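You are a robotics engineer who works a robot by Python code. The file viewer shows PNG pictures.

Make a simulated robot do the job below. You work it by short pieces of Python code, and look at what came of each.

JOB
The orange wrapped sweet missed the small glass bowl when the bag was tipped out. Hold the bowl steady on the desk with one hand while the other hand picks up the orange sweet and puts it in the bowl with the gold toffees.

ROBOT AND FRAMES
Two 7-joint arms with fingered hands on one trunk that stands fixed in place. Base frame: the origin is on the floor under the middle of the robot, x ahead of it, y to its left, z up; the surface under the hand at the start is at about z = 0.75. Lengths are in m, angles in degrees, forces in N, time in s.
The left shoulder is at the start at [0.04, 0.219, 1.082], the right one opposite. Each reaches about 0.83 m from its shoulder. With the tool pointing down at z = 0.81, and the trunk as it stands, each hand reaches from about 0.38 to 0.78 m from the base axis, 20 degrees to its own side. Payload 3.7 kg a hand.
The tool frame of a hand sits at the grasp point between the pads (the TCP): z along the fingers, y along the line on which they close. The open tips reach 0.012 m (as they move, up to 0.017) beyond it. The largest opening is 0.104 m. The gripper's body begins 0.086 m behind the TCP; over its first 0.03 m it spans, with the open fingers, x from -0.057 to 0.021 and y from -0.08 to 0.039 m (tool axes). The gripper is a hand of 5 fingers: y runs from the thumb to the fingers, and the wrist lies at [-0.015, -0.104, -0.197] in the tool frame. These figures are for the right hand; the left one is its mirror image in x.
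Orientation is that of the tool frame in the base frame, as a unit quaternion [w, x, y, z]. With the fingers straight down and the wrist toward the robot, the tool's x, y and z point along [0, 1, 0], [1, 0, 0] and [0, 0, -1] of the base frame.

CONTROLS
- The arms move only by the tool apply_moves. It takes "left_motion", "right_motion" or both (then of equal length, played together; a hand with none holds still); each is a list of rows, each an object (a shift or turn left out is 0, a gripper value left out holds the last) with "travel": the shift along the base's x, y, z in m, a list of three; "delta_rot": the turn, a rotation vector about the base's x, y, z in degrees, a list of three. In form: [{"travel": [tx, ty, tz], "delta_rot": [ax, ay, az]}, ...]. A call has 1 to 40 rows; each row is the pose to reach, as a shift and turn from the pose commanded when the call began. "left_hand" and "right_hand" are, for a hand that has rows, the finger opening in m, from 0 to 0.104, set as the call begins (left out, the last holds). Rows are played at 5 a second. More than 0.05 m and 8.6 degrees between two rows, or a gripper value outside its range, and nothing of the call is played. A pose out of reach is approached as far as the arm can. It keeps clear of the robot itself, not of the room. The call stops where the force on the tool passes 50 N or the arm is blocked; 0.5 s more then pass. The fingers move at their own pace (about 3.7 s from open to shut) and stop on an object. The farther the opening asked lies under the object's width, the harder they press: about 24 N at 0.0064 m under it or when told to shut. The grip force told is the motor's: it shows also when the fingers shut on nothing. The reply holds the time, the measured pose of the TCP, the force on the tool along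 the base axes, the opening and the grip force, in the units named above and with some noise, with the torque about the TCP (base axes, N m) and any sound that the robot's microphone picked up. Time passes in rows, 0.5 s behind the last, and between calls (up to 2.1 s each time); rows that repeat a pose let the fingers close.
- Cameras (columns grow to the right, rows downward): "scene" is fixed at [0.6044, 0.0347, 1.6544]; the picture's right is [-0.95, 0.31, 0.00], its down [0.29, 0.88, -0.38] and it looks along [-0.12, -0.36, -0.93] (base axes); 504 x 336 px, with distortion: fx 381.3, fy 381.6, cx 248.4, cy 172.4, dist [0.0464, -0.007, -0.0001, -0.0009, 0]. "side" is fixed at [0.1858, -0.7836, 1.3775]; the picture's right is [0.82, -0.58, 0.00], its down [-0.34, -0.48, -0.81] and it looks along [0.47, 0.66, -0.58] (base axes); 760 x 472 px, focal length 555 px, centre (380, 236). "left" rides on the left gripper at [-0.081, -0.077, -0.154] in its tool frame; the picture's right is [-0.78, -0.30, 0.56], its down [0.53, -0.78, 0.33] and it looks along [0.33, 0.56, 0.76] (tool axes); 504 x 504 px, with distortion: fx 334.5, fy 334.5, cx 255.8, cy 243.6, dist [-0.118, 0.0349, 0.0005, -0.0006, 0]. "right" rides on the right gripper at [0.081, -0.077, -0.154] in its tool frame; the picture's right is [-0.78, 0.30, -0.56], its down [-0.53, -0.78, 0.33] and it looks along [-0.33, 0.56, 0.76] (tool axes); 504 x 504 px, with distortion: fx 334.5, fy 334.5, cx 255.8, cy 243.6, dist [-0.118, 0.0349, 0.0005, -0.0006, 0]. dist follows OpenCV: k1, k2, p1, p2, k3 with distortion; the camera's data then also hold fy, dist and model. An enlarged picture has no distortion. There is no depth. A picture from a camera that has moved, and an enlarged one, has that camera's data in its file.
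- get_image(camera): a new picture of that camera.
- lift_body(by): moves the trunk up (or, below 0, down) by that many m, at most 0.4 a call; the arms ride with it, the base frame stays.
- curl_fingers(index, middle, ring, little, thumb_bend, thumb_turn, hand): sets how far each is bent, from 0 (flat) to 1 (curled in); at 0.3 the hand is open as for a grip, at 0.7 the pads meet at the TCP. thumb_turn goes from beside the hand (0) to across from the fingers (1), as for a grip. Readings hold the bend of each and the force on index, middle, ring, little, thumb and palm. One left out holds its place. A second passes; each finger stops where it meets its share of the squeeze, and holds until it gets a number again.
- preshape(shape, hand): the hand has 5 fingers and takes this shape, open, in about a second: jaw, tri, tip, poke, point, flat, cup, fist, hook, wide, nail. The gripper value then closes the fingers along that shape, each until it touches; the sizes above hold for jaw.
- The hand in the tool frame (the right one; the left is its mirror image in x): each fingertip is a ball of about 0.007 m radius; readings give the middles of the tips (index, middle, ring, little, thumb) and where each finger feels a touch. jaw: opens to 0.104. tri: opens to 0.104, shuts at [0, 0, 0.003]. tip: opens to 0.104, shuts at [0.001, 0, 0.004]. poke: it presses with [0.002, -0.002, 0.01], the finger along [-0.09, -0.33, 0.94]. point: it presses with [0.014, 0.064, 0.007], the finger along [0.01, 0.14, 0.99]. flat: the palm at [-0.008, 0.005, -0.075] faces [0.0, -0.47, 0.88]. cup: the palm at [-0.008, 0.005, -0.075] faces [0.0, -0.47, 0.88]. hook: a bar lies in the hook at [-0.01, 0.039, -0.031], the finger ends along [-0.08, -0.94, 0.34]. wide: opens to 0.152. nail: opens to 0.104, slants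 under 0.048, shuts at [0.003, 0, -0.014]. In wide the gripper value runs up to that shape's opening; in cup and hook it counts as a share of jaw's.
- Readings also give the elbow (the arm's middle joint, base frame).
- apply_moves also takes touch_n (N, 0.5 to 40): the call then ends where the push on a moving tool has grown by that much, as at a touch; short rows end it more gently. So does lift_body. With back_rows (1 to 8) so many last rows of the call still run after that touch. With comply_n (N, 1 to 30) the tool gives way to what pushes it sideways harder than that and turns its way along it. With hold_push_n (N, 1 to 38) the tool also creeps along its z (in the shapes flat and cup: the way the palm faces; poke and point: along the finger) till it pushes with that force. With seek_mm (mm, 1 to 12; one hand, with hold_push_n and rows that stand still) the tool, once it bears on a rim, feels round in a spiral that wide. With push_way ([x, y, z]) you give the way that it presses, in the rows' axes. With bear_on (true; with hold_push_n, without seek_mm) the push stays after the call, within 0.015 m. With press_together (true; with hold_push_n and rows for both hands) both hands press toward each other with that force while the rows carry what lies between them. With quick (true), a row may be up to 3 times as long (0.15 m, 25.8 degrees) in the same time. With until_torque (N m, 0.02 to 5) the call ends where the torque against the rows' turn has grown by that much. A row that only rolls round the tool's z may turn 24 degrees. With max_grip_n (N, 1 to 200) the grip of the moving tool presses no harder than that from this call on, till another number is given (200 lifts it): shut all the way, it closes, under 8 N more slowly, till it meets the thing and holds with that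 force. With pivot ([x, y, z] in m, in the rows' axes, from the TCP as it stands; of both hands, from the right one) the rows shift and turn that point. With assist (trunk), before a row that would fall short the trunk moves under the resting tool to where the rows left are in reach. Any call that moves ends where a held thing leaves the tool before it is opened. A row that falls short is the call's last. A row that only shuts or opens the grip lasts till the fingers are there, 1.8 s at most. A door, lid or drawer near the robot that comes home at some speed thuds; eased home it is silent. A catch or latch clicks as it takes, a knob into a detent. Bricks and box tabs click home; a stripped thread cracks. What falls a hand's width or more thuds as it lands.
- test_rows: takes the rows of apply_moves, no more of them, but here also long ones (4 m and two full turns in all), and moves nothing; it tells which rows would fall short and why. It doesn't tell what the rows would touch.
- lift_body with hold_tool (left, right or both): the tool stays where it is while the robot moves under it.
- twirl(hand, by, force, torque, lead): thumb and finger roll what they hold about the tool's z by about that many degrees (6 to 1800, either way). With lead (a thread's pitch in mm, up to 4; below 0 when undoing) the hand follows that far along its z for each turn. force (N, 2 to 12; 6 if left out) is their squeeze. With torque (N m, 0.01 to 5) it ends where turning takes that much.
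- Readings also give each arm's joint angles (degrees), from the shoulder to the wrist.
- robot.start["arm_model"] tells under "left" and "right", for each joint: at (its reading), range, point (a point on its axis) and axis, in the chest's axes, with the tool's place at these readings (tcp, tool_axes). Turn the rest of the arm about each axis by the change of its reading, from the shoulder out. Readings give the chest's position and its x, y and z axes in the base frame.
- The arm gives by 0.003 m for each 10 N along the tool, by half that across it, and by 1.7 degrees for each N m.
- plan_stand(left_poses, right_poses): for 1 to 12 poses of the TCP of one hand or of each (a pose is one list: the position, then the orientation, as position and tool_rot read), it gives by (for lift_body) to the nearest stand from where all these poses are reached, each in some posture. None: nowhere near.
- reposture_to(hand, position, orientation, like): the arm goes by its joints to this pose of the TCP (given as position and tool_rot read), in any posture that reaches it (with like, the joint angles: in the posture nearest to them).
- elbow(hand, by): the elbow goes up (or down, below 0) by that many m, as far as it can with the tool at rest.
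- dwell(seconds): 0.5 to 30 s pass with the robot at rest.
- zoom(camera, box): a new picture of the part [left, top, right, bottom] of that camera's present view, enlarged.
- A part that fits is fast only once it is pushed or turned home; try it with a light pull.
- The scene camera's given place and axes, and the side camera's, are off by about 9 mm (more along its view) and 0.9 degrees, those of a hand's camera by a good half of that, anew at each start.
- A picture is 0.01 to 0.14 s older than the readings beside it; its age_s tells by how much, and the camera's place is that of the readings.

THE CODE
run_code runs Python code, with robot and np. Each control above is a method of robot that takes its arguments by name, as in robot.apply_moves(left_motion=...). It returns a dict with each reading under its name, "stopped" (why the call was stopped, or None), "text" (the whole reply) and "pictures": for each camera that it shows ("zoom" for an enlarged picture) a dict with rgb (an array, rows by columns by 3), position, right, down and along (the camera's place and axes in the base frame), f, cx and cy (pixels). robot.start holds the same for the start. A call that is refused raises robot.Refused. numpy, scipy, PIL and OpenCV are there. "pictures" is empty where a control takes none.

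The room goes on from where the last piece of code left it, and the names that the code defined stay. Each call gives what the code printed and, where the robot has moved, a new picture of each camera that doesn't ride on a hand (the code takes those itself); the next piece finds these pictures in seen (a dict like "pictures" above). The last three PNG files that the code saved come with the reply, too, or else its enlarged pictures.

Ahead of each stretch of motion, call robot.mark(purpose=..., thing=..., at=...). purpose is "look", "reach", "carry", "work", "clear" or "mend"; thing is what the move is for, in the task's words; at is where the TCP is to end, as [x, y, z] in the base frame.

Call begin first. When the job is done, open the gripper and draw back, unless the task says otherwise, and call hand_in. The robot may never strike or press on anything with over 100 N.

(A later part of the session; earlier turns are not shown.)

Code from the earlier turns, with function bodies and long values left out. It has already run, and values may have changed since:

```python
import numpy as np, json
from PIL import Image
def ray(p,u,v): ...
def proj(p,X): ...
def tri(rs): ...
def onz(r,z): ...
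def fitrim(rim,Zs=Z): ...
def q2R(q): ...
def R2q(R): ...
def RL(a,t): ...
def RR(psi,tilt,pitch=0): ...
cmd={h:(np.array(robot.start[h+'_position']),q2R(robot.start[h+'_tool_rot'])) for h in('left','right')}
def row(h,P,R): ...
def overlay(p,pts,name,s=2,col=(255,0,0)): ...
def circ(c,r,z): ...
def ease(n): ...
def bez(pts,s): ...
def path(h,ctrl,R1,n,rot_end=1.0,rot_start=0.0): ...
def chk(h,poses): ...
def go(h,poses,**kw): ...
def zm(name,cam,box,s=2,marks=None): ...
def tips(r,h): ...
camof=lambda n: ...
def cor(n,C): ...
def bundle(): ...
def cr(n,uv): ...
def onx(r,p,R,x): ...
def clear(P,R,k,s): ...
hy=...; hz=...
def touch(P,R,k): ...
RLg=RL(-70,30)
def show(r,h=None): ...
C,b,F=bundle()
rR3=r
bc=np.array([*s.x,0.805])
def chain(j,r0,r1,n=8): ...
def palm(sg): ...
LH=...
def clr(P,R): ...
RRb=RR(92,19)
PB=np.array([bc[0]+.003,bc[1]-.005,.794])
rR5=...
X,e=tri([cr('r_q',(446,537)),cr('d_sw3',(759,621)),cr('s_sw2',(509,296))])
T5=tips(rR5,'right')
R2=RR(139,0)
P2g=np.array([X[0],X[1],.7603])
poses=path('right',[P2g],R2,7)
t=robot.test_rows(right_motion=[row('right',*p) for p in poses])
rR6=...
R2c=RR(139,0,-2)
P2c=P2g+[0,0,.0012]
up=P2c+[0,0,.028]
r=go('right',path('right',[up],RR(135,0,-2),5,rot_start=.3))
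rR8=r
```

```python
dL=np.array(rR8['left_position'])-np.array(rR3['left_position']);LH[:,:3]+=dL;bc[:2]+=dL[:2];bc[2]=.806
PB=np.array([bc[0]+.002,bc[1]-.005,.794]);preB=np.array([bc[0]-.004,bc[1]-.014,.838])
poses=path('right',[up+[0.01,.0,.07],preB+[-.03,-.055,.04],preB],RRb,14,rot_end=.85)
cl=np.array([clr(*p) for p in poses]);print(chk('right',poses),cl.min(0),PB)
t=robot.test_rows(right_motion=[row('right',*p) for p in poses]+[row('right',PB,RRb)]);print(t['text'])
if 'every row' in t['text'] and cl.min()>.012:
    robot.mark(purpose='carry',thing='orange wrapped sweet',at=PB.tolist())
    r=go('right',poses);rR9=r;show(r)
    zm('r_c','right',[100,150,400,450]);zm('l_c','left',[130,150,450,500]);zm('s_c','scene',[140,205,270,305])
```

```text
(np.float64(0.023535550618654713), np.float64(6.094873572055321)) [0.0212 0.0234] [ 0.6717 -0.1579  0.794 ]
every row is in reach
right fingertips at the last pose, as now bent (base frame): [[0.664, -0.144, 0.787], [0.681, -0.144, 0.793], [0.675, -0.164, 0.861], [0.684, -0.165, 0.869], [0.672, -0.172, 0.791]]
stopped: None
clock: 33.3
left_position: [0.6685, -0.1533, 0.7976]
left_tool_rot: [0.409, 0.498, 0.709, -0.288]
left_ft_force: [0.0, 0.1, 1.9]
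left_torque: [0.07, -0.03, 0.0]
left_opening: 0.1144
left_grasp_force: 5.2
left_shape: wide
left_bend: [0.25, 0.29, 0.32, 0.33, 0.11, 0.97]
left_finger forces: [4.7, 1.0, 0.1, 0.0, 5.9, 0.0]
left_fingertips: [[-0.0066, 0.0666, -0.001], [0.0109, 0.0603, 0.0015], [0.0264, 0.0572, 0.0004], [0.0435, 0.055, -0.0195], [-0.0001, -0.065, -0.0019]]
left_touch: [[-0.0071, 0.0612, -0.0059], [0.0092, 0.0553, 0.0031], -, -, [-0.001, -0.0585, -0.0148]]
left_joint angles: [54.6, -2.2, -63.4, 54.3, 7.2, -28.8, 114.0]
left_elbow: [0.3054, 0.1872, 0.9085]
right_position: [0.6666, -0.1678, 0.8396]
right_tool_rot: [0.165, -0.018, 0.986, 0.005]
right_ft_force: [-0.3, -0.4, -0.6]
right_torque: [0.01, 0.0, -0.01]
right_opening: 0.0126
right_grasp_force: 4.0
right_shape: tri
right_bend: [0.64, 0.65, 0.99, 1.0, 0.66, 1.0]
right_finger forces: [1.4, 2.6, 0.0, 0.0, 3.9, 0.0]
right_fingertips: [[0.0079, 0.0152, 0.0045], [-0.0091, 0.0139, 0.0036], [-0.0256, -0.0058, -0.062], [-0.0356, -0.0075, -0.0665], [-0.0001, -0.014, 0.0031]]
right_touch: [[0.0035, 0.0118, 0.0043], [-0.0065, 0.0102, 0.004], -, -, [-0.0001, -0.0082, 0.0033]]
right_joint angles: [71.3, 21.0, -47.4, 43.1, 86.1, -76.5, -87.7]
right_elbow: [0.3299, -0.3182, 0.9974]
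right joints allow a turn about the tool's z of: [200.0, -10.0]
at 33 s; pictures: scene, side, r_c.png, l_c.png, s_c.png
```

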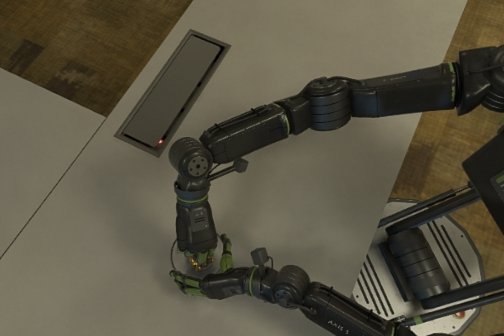

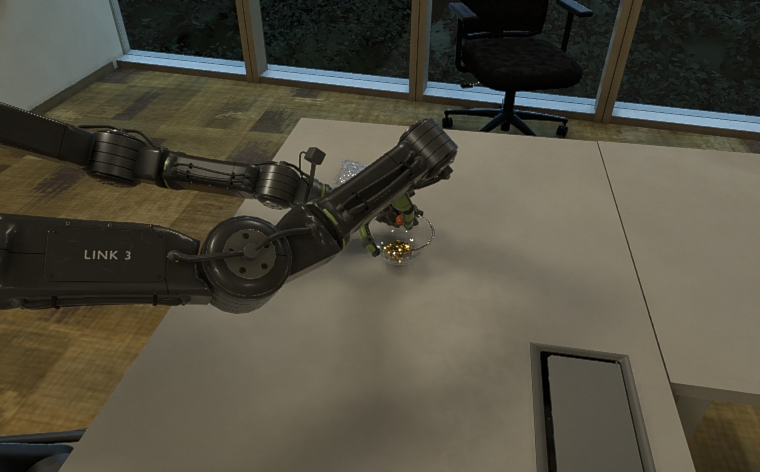

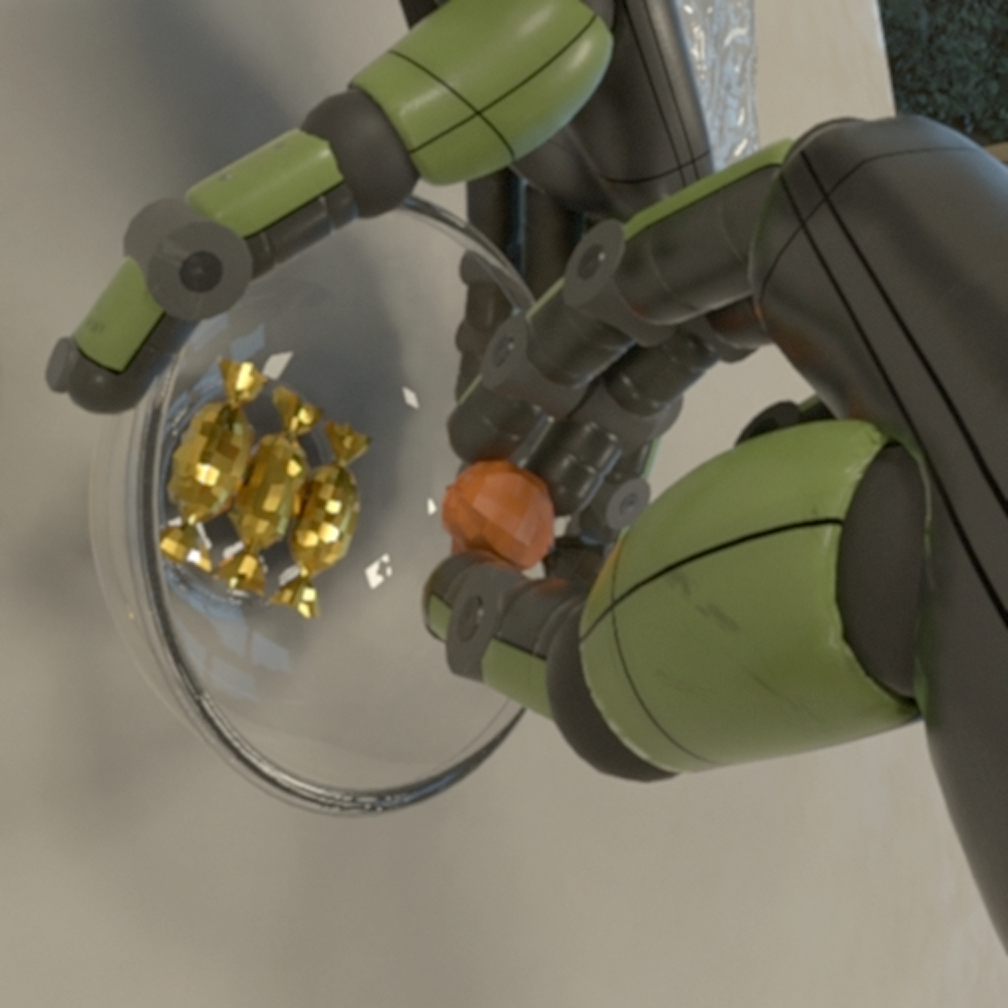

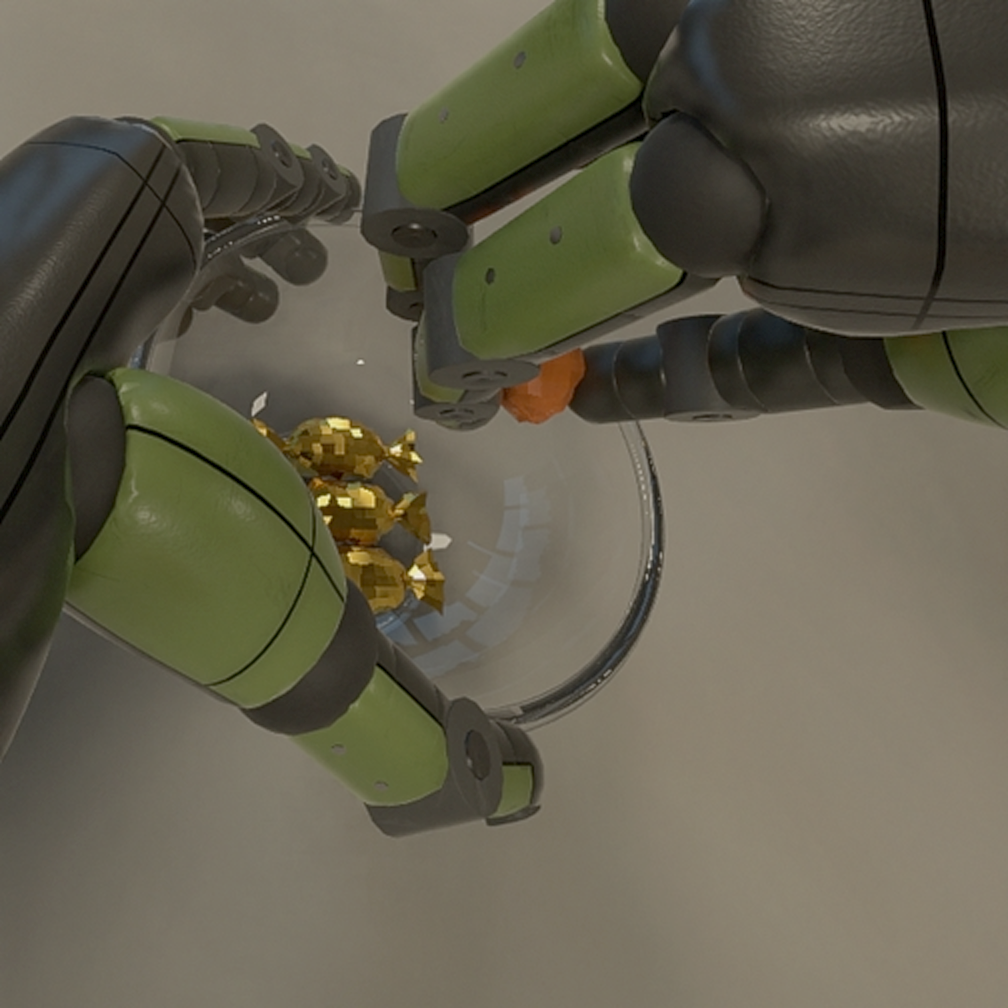

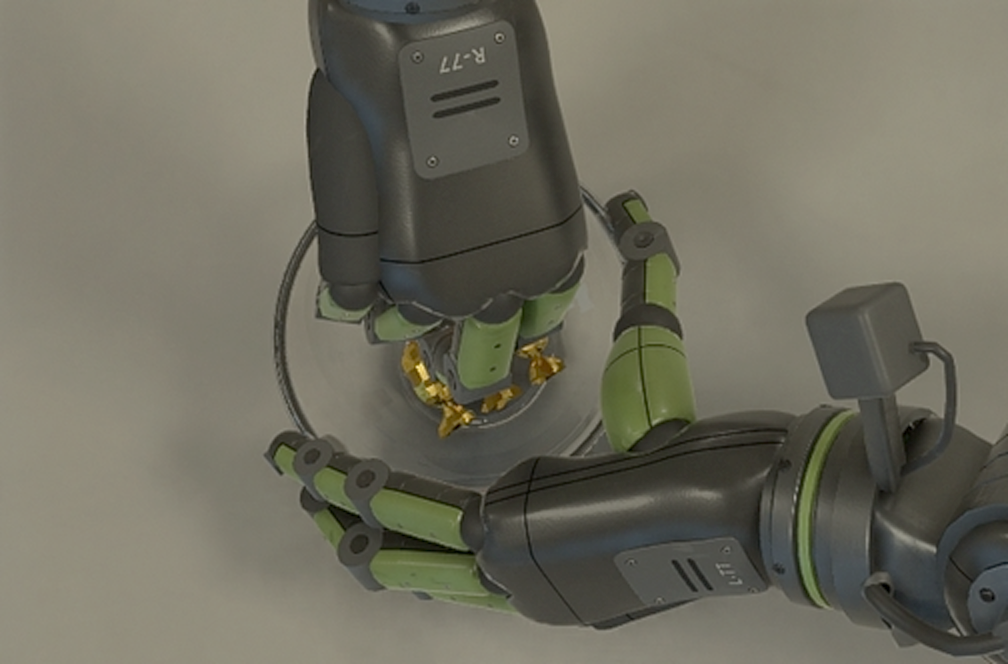

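```python
print('toffee',tri([cr('r_c',(306,573)),cr('l_c',(386,455))]))
PB=np.array([bc[0]+.002,bc[1]-.005,.7895])
poses=path('right',[PB],RRb,7)
cl=np.array([clr(*p) for p in poses]);print(cl.min(0))
t=robot.test_rows(right_motion=[row('right',*p) for p in poses]);print(t['text'])
if 'every row' in t['text'] and cl.min()>.004:
    robot.mark(purpose='carry',thing='orange wrapped sweet',at=PB.tolist())
    r=go('right',poses,touch_n=4);rR10=r;show(r)
    zm('r_d','right',[100,150,400,450]);zm('l_d','left',[130,150,450,500]);zm('d_d','side',[330,185,460,280])
```

```text
toffee (array([ 0.6879, -0.1654,  0.7632]), [0.0003, 0.0003])
[0.0073 0.004 ]
every row is in reach
right fingertips at the last pose, as now bent (base frame): [[0.665, -0.144, 0.783], [0.681, -0.144, 0.789], [0.675, -0.164, 0.856], [0.684, -0.165, 0.865], [0.673, -0.172, 0.787]]
at 33 s; pictures: scene, side
```

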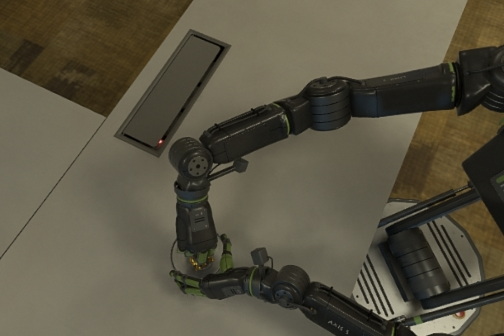

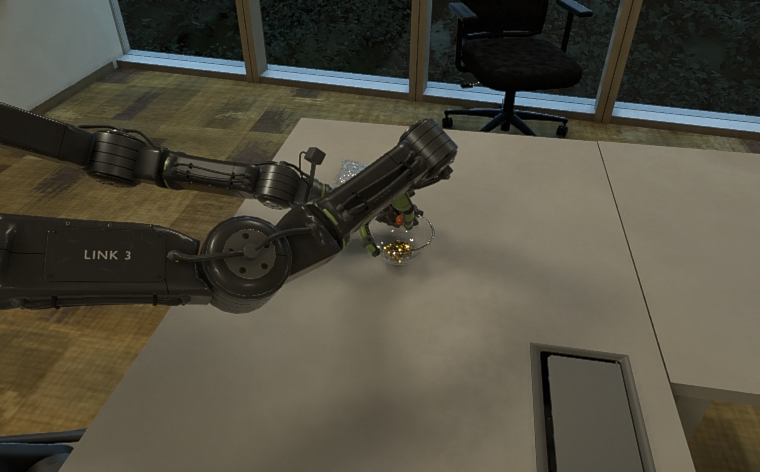

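```python
cand=[(min(clr(np.array([bc[0]+dx,bc[1]+dy,.7905]),RRb)),dx,dy) for dx in np.arange(-.004,.005,.001) for dy in np.arange(-.007,0,.001)]
c_,dx,dy=max(cand);print(c_,dx,dy)
PB=np.array([bc[0]+dx,bc[1]+dy,.7905])
poses=path('right',[PB],RRb,7)
cl=np.array([clr(*p) for p in poses]);print(cl.min(0))
t=robot.test_rows(right_motion=[row('right',*p) for p in poses]);print(t['text'])
if 'every row' in t['text'] and cl.min()>.004:
    robot.mark(purpose='carry',thing='orange wrapped sweet',at=PB.tolist())
    r=go('right',poses,touch_n=4);rR10=r;show(r)
    zm('r_d','right',[100,150,400,450]);zm('l_d','left',[130,150,450,500]);zm('d_d','side',[330,185,460,280])
```

```text
0.005474749943266053 0.004 -0.004
[0.0058 0.0055]
every row is in reach
right fingertips at the last pose, as now bent (base frame): [[0.667, -0.143, 0.784], [0.683, -0.143, 0.79], [0.677, -0.163, 0.857], [0.686, -0.164, 0.866], [0.675, -0.171, 0.788]]
stopped: None
clock: 36.0
left_position: [0.6685, -0.1533, 0.7977]
left_tool_rot: [0.409, 0.498, 0.708, -0.288]
left_ft_force: [0.5, 0.1, 1.5]
left_torque: [0.05, -0.11, -0.01]
left_opening: 0.1138
left_grasp_force: 4.8
left_shape: wide
left_bend: [0.24, 0.29, 0.32, 0.33, 0.12, 0.97]
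left_finger forces: [5.3, 1.0, 0.1, 0.1, 6.3, 0.0]
left_fingertips: [[-0.0062, 0.0685, -0.0012], [0.0109, 0.0603, 0.0015], [0.0264, 0.0572, 0.0004], [0.0435, 0.055, -0.0195], [-0.0016, -0.0644, -0.0023]]
left_touch: [[-0.0066, 0.0612, -0.007], [0.0087, 0.0552, 0.0029], -, -, [-0.0016, -0.0588, -0.0147]]
left_joint angles: [54.6, -2.2, -63.4, 54.3, 7.1, -28.8, 114.0]
left_elbow: [0.3054, 0.1872, 0.9085]
right_position: [0.6737, -0.1566, 0.7911]
right_tool_rot: [0.164, -0.019, 0.986, 0.004]
right_ft_force: [-0.1, -0.3, -1.1]
right_torque: [0.0, -0.02, -0.02]
right_opening: 0.0109
right_grasp_force: 3.7
right_shape: tri
right_bend: [0.64, 0.65, 0.99, 1.0, 0.67, 1.0]
right_finger forces: [1.2, 2.7, 0.0, 0.1, 3.9, 0.0]
right_fingertips: [[0.0089, 0.0137, 0.0044], [-0.0091, 0.0139, 0.0036], [-0.0256, -0.0058, -0.062], [-0.0356, -0.0075, -0.0665], [-0.001, -0.0136, 0.0042]]
right_touch: [[0.005, 0.0098, 0.0036], [-0.0057, 0.0096, 0.0032], -, -, [-0.0006, -0.0082, 0.0024]]
right_joint angles: [69.4, 16.4, -46.9, 34.2, 85.3, -72.4, -94.5]
right_elbow: [0.3353, -0.2949, 0.9861]
right joints allow a turn about the tool's z of: [190.0, -10.0]
at 36 s; pictures: scene, side, r_d.png, l_d.png, d_d.png
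```

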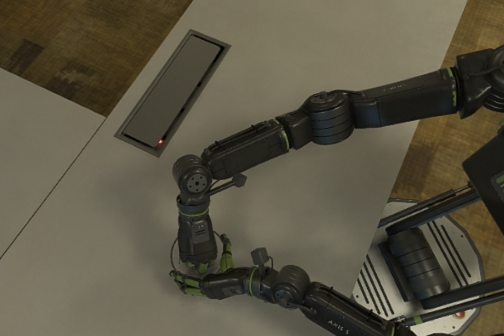

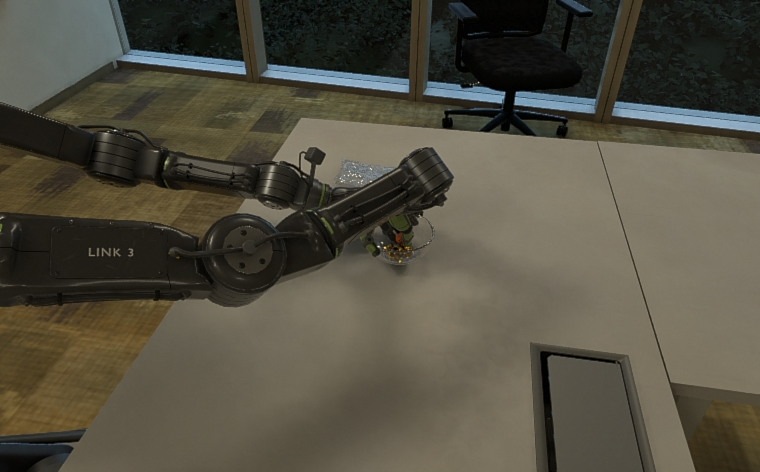

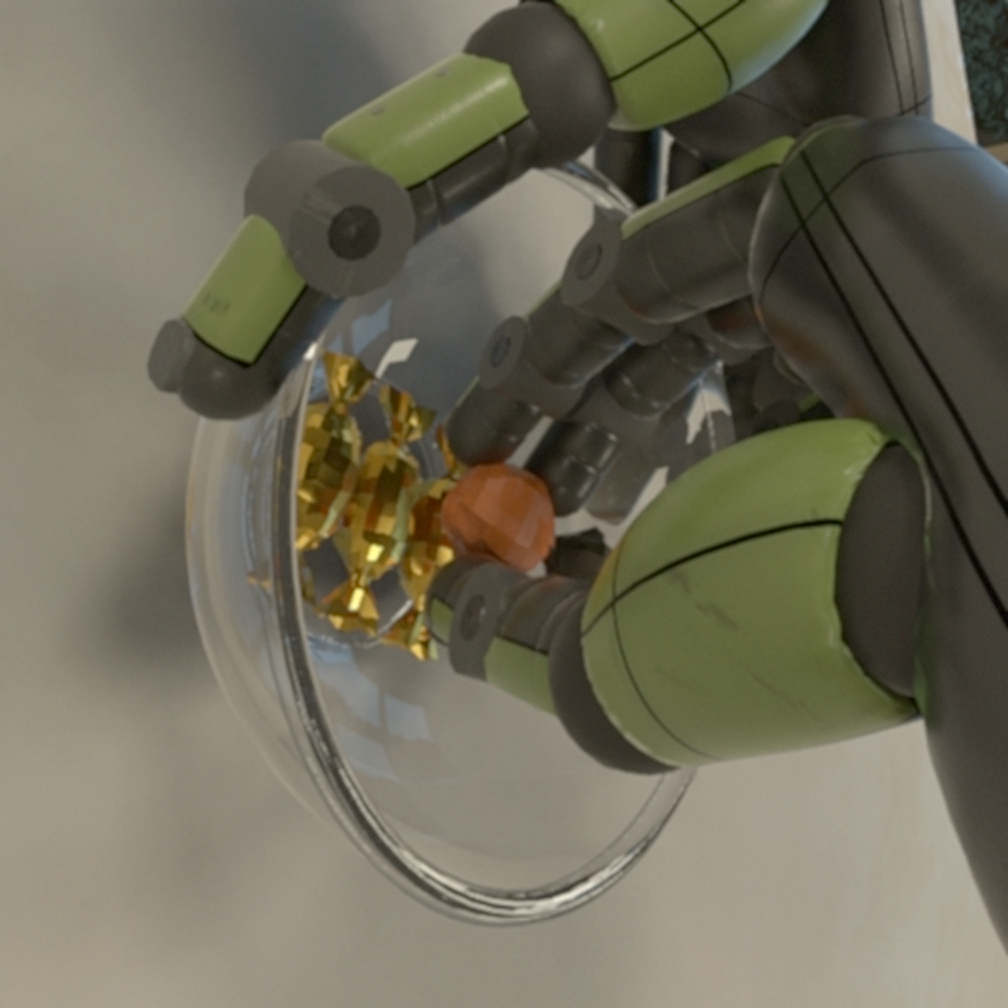

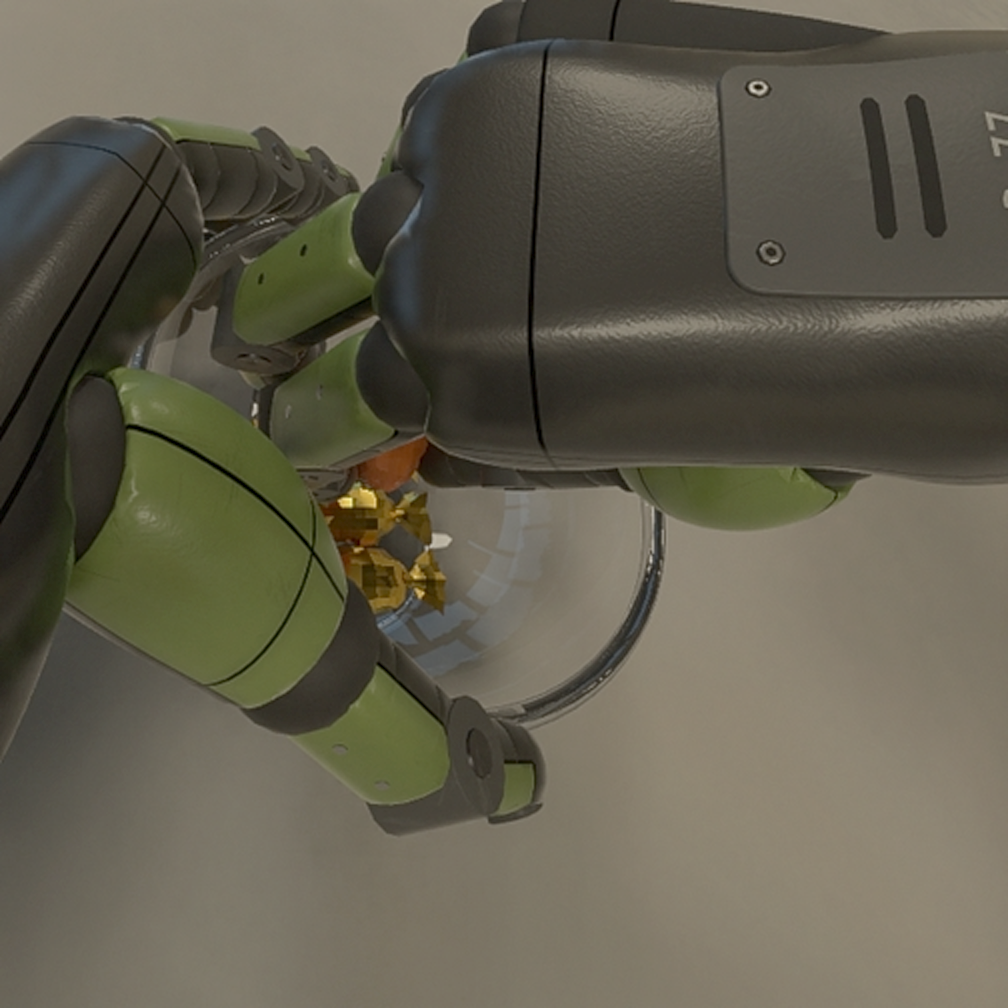

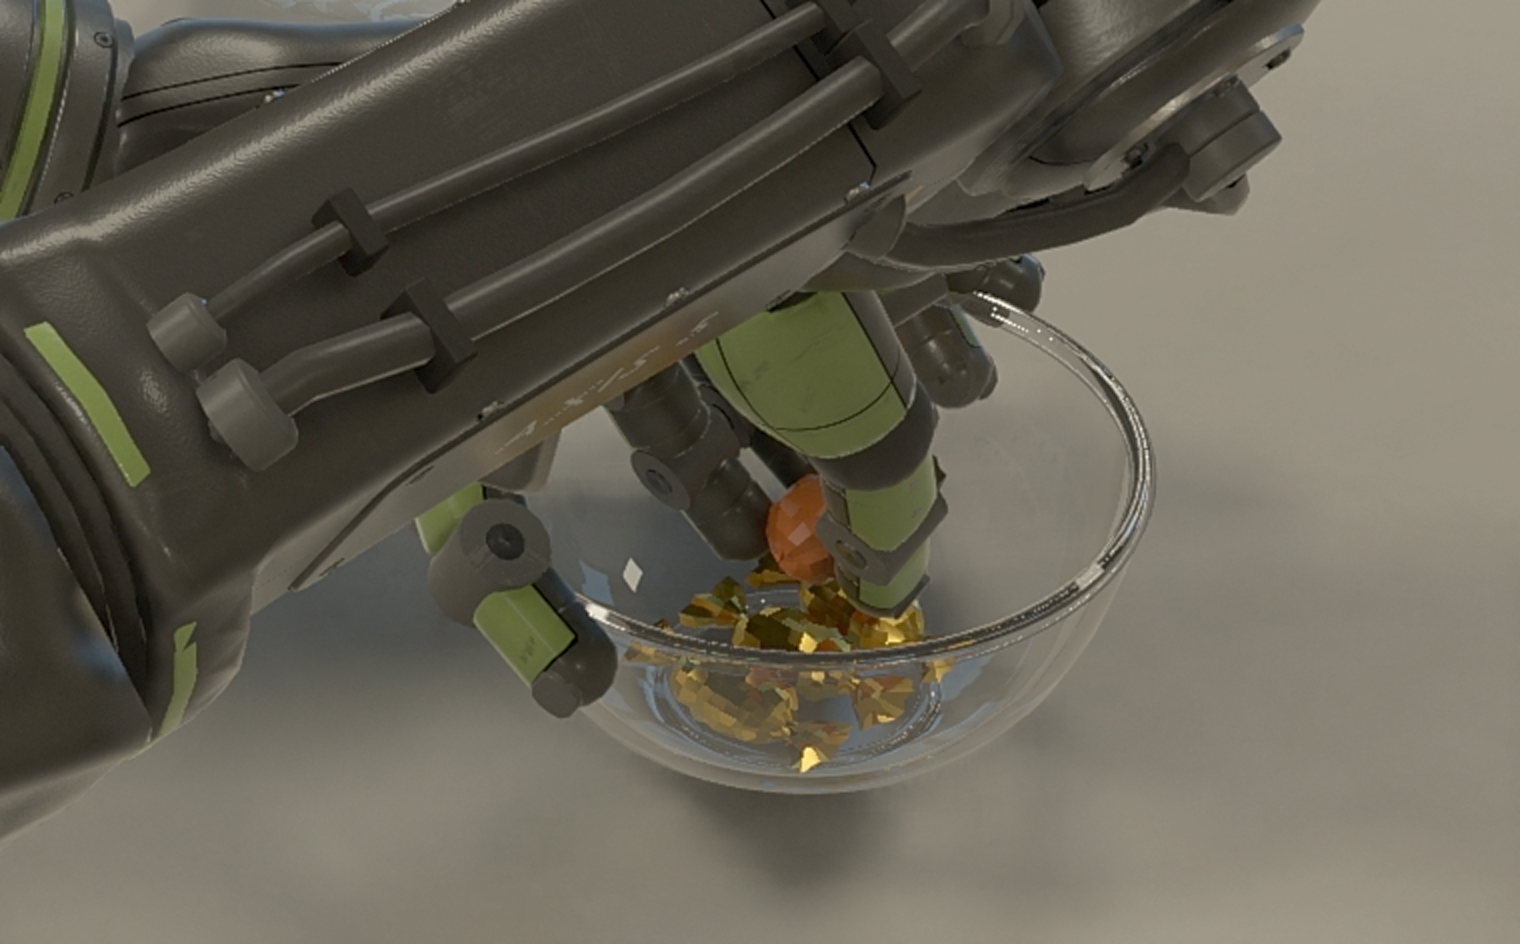

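```python
endR=np.array([.58,-.33,.93])
robot.mark(purpose='clear',thing='orange wrapped sweet',at=endR.tolist())
r=go('right',[(PB,RRb)]*3,right_hand=0.028);show(r)
zm('r_e','right',[100,150,400,450]);zm('d_e','side',[330,185,460,280])
```

```text
stopped: None
clock: 37.6
left_position: [0.6686, -0.1533, 0.7975]
left_tool_rot: [0.41, 0.498, 0.707, -0.289]
left_ft_force: [-0.6, -0.6, 2.2]
left_mean force: [0.1, -0.18, 1.81]
left_torque: [0.01, -0.06, -0.03]
left_opening: 0.1158
left_grasp_force: 4.6
left_shape: wide
left_bend: [0.25, 0.29, 0.32, 0.33, 0.1, 0.97]
left_finger forces: [4.7, 0.8, 0.0, 0.0, 5.8, 0.0]
left_fingertips: [[-0.006, 0.0677, -0.0009], [0.0109, 0.0603, 0.0015], [0.0264, 0.0572, 0.0004], [0.0435, 0.055, -0.0195], [-0.0016, -0.0644, -0.0023]]
left_touch: [[-0.0067, 0.0599, -0.0054], [0.0089, 0.0549, 0.0031], -, -, [-0.0024, -0.0584, -0.0158]]
left_joint angles: [54.7, -2.2, -63.4, 54.3, 7.2, -28.8, 114.0]
left_elbow: [0.3054, 0.1872, 0.9085]
right_position: [0.6738, -0.1569, 0.7911]
right_tool_rot: [0.164, -0.018, 0.986, 0.005]
right_ft_force: [0.4, -0.3, 0.7]
right_mean force: [0.0, 0.0, -0.09]
right_torque: [-0.03, 0.0, 0.03]
right_opening: 0.0286
right_grasp_force: 0.2
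right_shape: tri
right_bend: [0.59, 0.59, 0.96, 0.96, 0.59, 1.0]
right_finger forces: [0.0, 0.1, 0.1, 0.0, 0.1, 0.1]
right_fingertips: [[0.0088, 0.021, 0.0041], [-0.009, 0.0208, 0.0045], [-0.0252, -0.0068, -0.0559], [-0.0368, -0.0076, -0.0621], [0.0001, -0.0214, 0.0035]]
right_joint angles: [69.4, 16.5, -46.9, 34.2, 85.3, -72.4, -94.5]
right_elbow: [0.3353, -0.2949, 0.9861]
right joints allow a turn about the tool's z of: [190.0, -10.0]
at 38 s; pictures: scene, side, r_e.png, d_e.png
```

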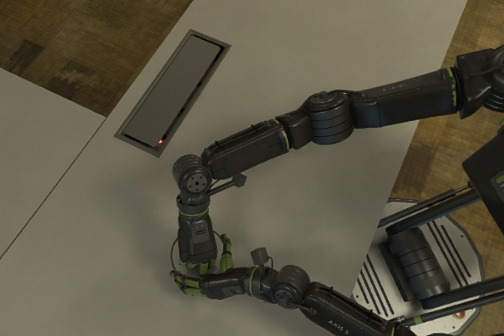

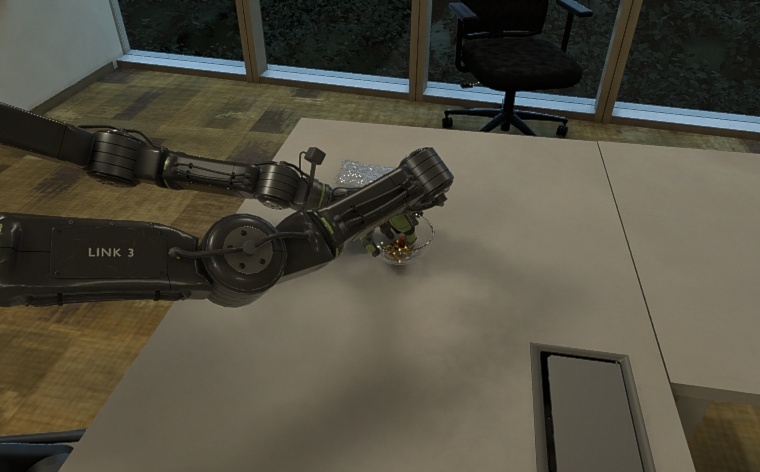

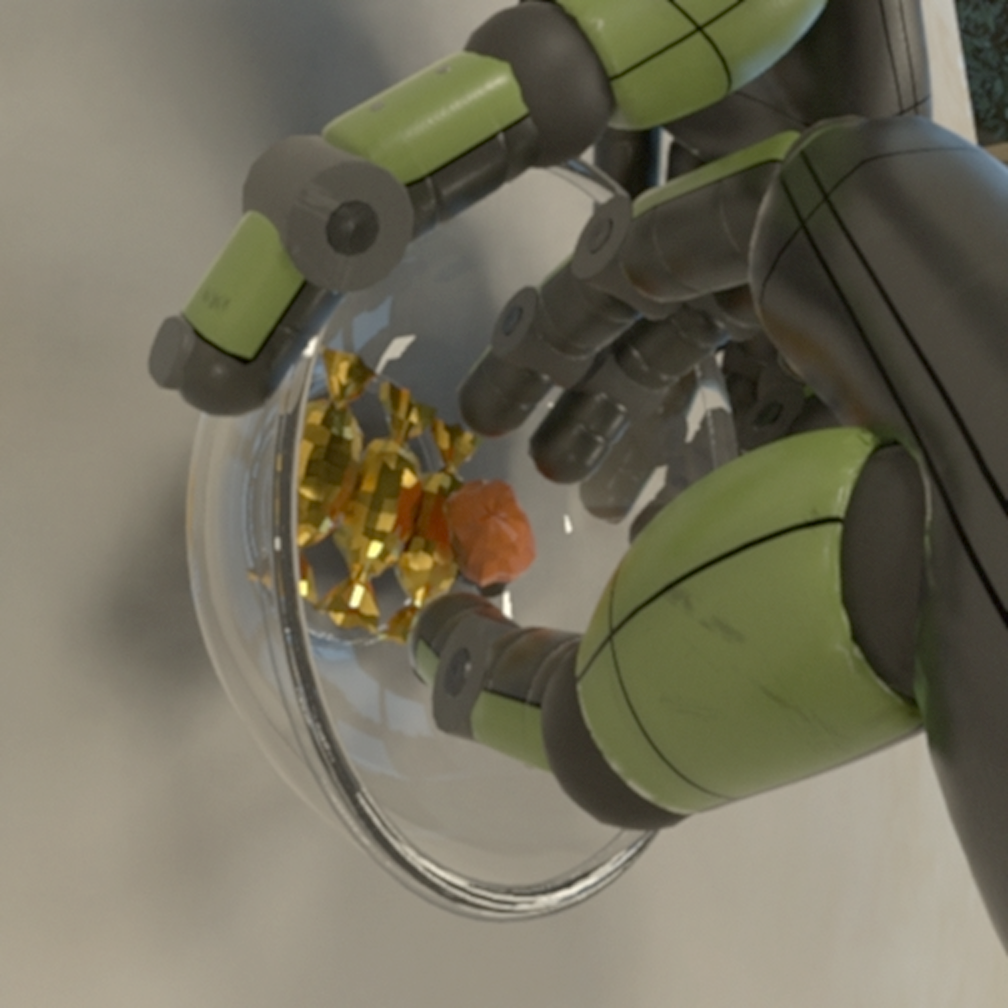

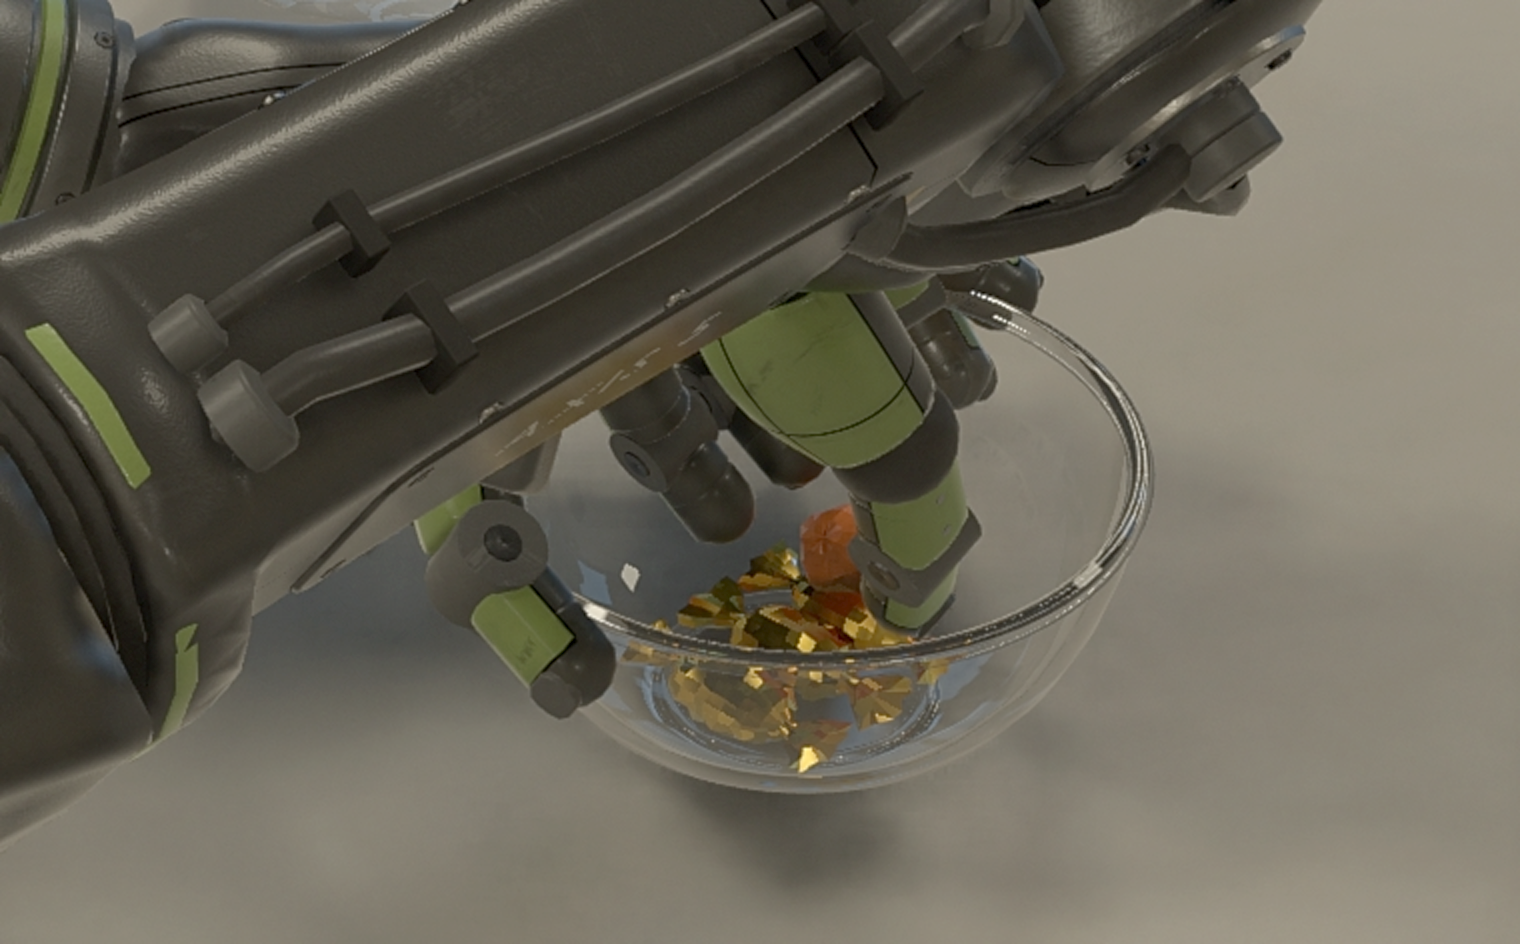

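```python
endR=np.array([.57,-.36,.93]);Re=RR(70,15)
poses=path('right',[PB+[-.006,-.006,.09],PB+[-.02,-.05,.14],endR],Re,13,rot_start=.25)
cl=np.array([clr(*p) for p in poses]);print(chk('right',poses),cl.min(0))
t=robot.test_rows(right_motion=[row('right',*p) for p in poses]);print(t['text'])
if 'every row' in t['text'] and cl.min()>.004:
    robot.mark(purpose='clear',thing='orange wrapped sweet',at=endR.tolist())
    r=go('right',poses);show(r)
    zm('s_f','scene',[140,210,270,310]);zm('l_f','left',[130,150,450,500])
```

```text
(np.float64(0.036718838124611436), np.float64(3.593001158343542)) [0.0047 0.0066]
every row is in reach
right fingertips at the last pose, as now bent (base frame): [[0.57, -0.338, 0.924], [0.586, -0.344, 0.928], [0.576, -0.37, 0.991], [0.585, -0.375, 1.0], [0.563, -0.381, 0.927]]
stopped: None
clock: 40.7
left_position: [0.6684, -0.1533, 0.7977]
left_tool_rot: [0.41, 0.498, 0.708, -0.288]
left_ft_force: [-1.1, 0.1, 0.9]
left_torque: [0.05, -0.06, 0.05]
left_opening: 0.1143
left_grasp_force: 5.1
left_shape: wide
left_bend: [0.24, 0.29, 0.32, 0.33, 0.11, 0.97]
left_finger forces: [5.1, 1.0, 0.1, 0.1, 6.2, 0.1]
left_fingertips: [[-0.0069, 0.0681, -0.0008], [0.0109, 0.0603, 0.0015], [0.0264, 0.0572, 0.0004], [0.0435, 0.055, -0.0195], [0.0004, -0.0641, -0.0021]]
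left_touch: [[-0.0059, 0.0614, -0.0069], [0.009, 0.0548, 0.0035], -, -, [-0.0004, -0.0576, -0.0136]]
left_joint angles: [54.6, -2.2, -63.4, 54.1, 7.2, -28.5, 114.0]
left_elbow: [0.3054, 0.1872, 0.9085]
right_position: [0.5691, -0.3602, 0.931]
right_tool_rot: [0.13, 0.173, 0.976, -0.022]
right_ft_force: [-0.1, 0.2, 0.7]
right_torque: [0.01, 0.01, 0.0]
right_opening: 0.0286
right_grasp_force: 0.1
right_shape: tri
right_bend: [0.59, 0.59, 0.95, 0.96, 0.59, 1.0]
right_finger forces: [0.0, 0.0, 0.0, 0.1, 0.0, 0.0]
right_fingertips: [[0.0088, 0.021, 0.0041], [-0.009, 0.0208, 0.0045], [-0.0247, -0.007, -0.0552], [-0.0368, -0.0076, -0.0621], [0.0001, -0.0214, 0.0035]]
right_joint angles: [66.5, 54.4, -41.3, 74.2, 92.6, -82.2, -62.3]
right_elbow: [0.2251, -0.468, 1.0182]
right joints allow a turn about the tool's z of: [140.0, -110.0]
at 41 s; pictures: scene, side, s_f.png, l_f.png
```

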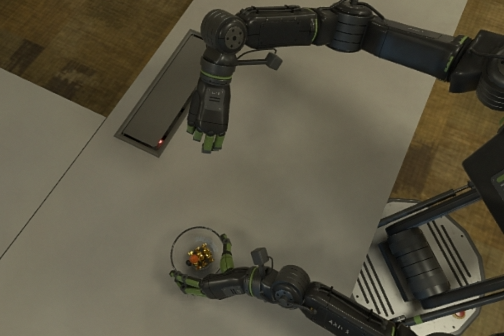

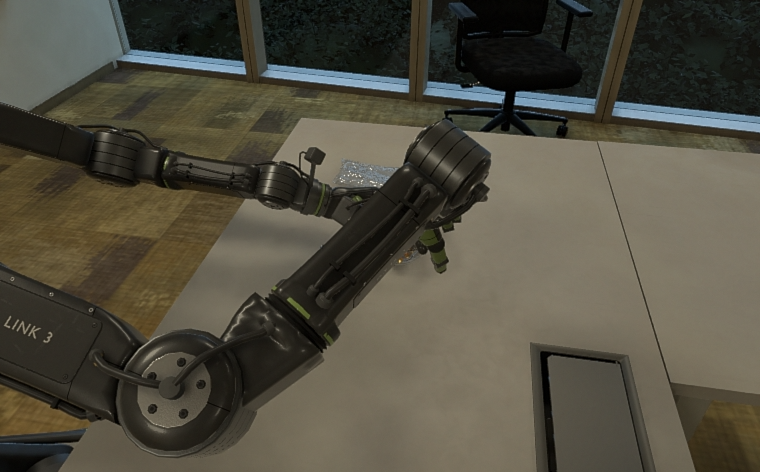

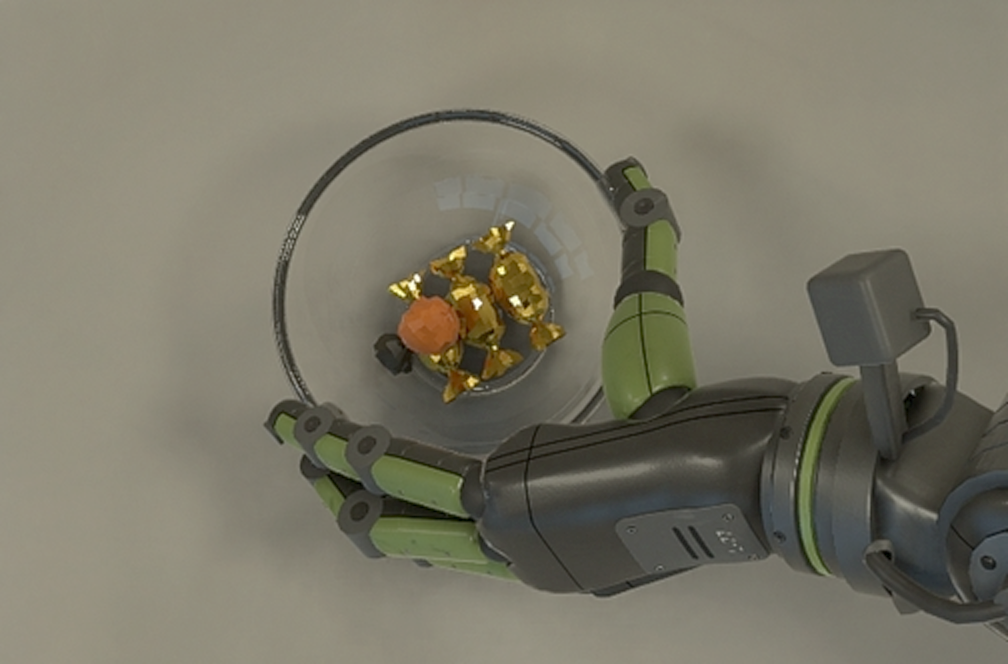

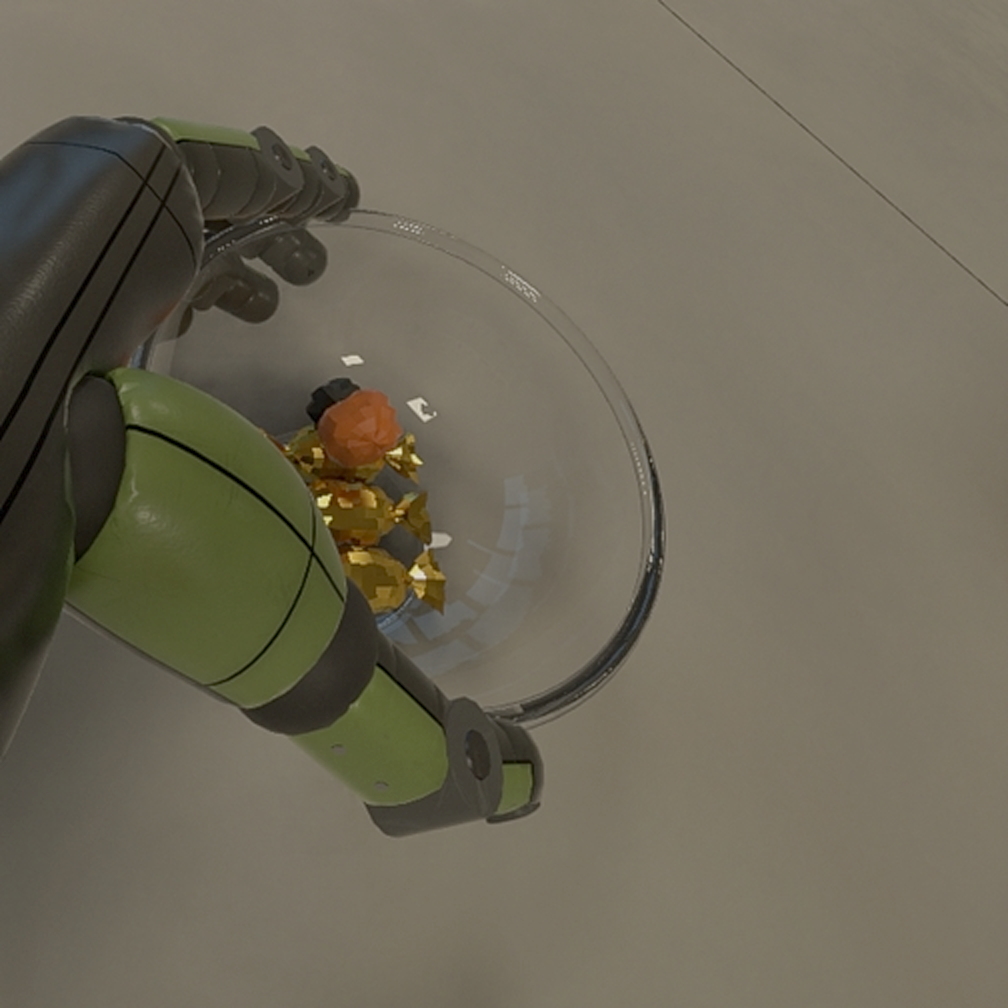

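```python
b[:3]=[0.670,-0.1545,0.805]
p0=cmd['left'][0];endL=p0-0.12*hz+[-.03,0,.13]
poses=path('left',[p0-0.05*hz+[0,0,.03]-0.002*hy,p0-0.10*hz+[0,0,.075],endL],RLg,11)
cl=np.array([[clear(P,R,k,0)[0] for k in 'timrl'] for P,R in poses]);print(cl.min(0),chk('left',poses),endL)
t=robot.test_rows(left_motion=[row('left',*p) for p in poses]);print(t['text'])
if 'every row' in t['text'] and cl.min()>.003:
    robot.mark(purpose='clear',thing='small glass bowl',at=endL.tolist())
    r=go('left',[cmd['left']]*5,left_hand=0.152,right_motion=[{'travel':[0,0,0]}]*5,right_hand=0.1)
    print(r['stopped'],r['left_opening'],r['left_finger forces'])
    if r['left_opening']>.14 and max(r['left_finger forces'])<.4:
        r=go('left',poses);show(r)
    zm('s_z','scene',[159,217,239,297]);zm('d_z','side',[300,140,480,290])
    Image.fromarray(robot.get_image(camera='left')['pictures']['left']['rgb']).resize((1008,1008)).save('l_z.png')
```

```text
[0.0028 0.0137 0.0174 0.0172 0.0229] (np.float64(0.026951061998554238), np.float64(7.111936473907614e-15)) [ 0.598  -0.0428  0.925 ]
every row is in reach
left fingertips at the last pose, as now bent (base frame): [[0.662, -0.02, 0.933], [0.653, -0.017, 0.916], [0.646, -0.009, 0.904], [0.636, 0.013, 0.899], [0.536, -0.062, 0.928]]
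at 41 s; pictures: scene, side
```

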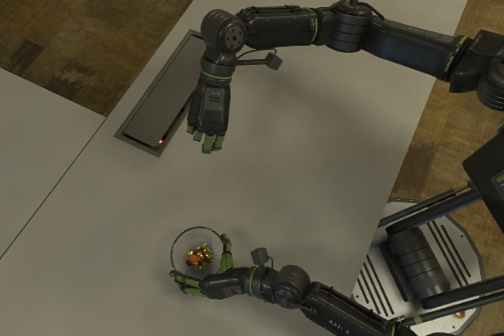

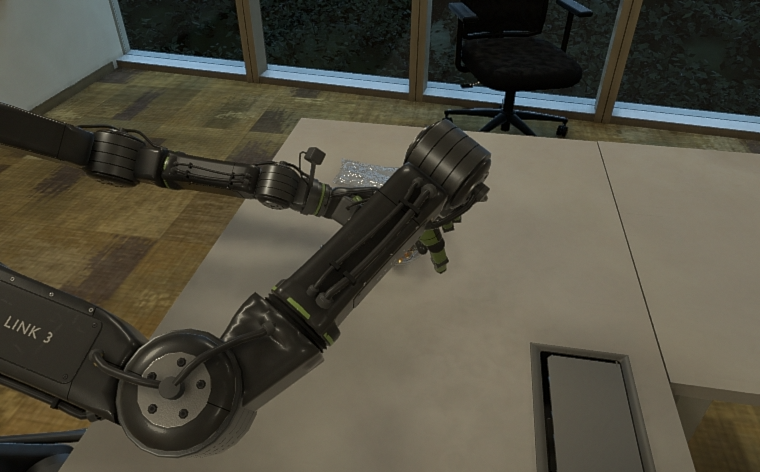

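```python
poses=path('left',[p0-0.05*hz+[0,0,.03]-0.008*hy,p0-0.10*hz+[0,0,.075]-0.008*hy,endL],RLg,11)
cl=np.array([[clear(P,R,k,0)[0] for k in 'timrl'] for P,R in poses]);print(cl[:5])
t=robot.test_rows(left_motion=[row('left',*p) for p in poses]);print(t['text'])
if 'every row' in t['text'] and cl.min()>.002:
    robot.mark(purpose='clear',thing='small glass bowl',at=endL.tolist())
    r=go('left',[cmd['left']]*5,left_hand=0.152,right_motion=[{'travel':[0,0,0]}]*5,right_hand=0.1)
    print(r['stopped'],r['left_opening'],r['left_finger forces'])
    if r['left_opening']>.14 and max(r['left_finger forces'])<.4:
        r=go('left',poses);show(r)
    zm('s_z','scene',[159,217,239,297]);zm('d_z','side',[300,140,480,290])
    Image.fromarray(robot.get_image(camera='left')['pictures']['left']['rgb']).resize((1008,1008)).save('l_z.png')
```

```text
[[0.0031 0.0134 0.0171 0.017  0.0227]
 [0.0104 0.0157 0.0166 0.0246 0.0283]
 [0.0233 0.0232 0.0201 0.0278 0.0375]
 [0.0416 0.0371 0.0314 0.0363 0.0507]
 [0.0636 0.0564 0.0495 0.0523 0.0674]]
every row is in reach
left fingertips at the last pose, as now bent (base frame): [[0.662, -0.02, 0.933], [0.653, -0.017, 0.916], [0.646, -0.009, 0.904], [0.636, 0.013, 0.899], [0.536, -0.062, 0.928]]
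None 0.1515 [0.0, 0.1, 0.1, 0.0, 0.1, 0.1]
stopped: None
clock: 45.4
left_position: [0.5982, -0.0411, 0.9268]
left_tool_rot: [0.408, 0.497, 0.708, -0.29]
left_ft_force: [0.0, -0.2, 0.2]
left_torque: [0.0, 0.02, 0.0]
left_opening: 0.1515
left_grasp_force: 0.1
left_shape: wide
left_bend: [0.14, 0.16, 0.13, 0.0, 0.0, 1.0]
left_finger forces: [0.0, 0.1, 0.1, 0.1, 0.0, 0.0]
left_fingertips: [[-0.0065, 0.0828, -0.0139], [0.0107, 0.0834, -0.0132], [0.0266, 0.0838, -0.0174], [0.0459, 0.078, -0.0379], [0.0001, -0.0842, -0.0154]]
left_joint angles: [56.5, 24.2, -58.7, 100.3, 22.5, -53.5, 111.4]
left_elbow: [0.2925, 0.3339, 0.9263]
right_position: [0.5693, -0.3602, 0.9309]
right_tool_rot: [0.129, 0.173, 0.976, -0.023]
right_ft_force: [0.5, 0.7, -0.1]
right_torque: [-0.03, -0.01, 0.05]
right_opening: 0.0942
right_grasp_force: 0.0
right_shape: tri
right_bend: [0.33, 0.32, 0.95, 0.96, 0.35, 0.98]
right_finger forces: [0.1, 0.0, 0.0, 0.1, 0.0, 0.1]
right_fingertips: [[0.0084, 0.0565, 0.0032], [-0.009, 0.0567, 0.0043], [-0.0247, -0.007, -0.0552], [-0.0368, -0.0076, -0.0621], [0.0003, -0.0571, 0.002]]
right_joint angles: [66.5, 54.4, -41.3, 74.0, 92.7, -82.2, -62.5]
right_elbow: [0.2239, -0.4705, 1.0205]
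left joints allow a turn about the tool's z of: [360.0, -130.0]
at 47 s; pictures: scene, side, s_z.png, d_z.png, l_z.png
```

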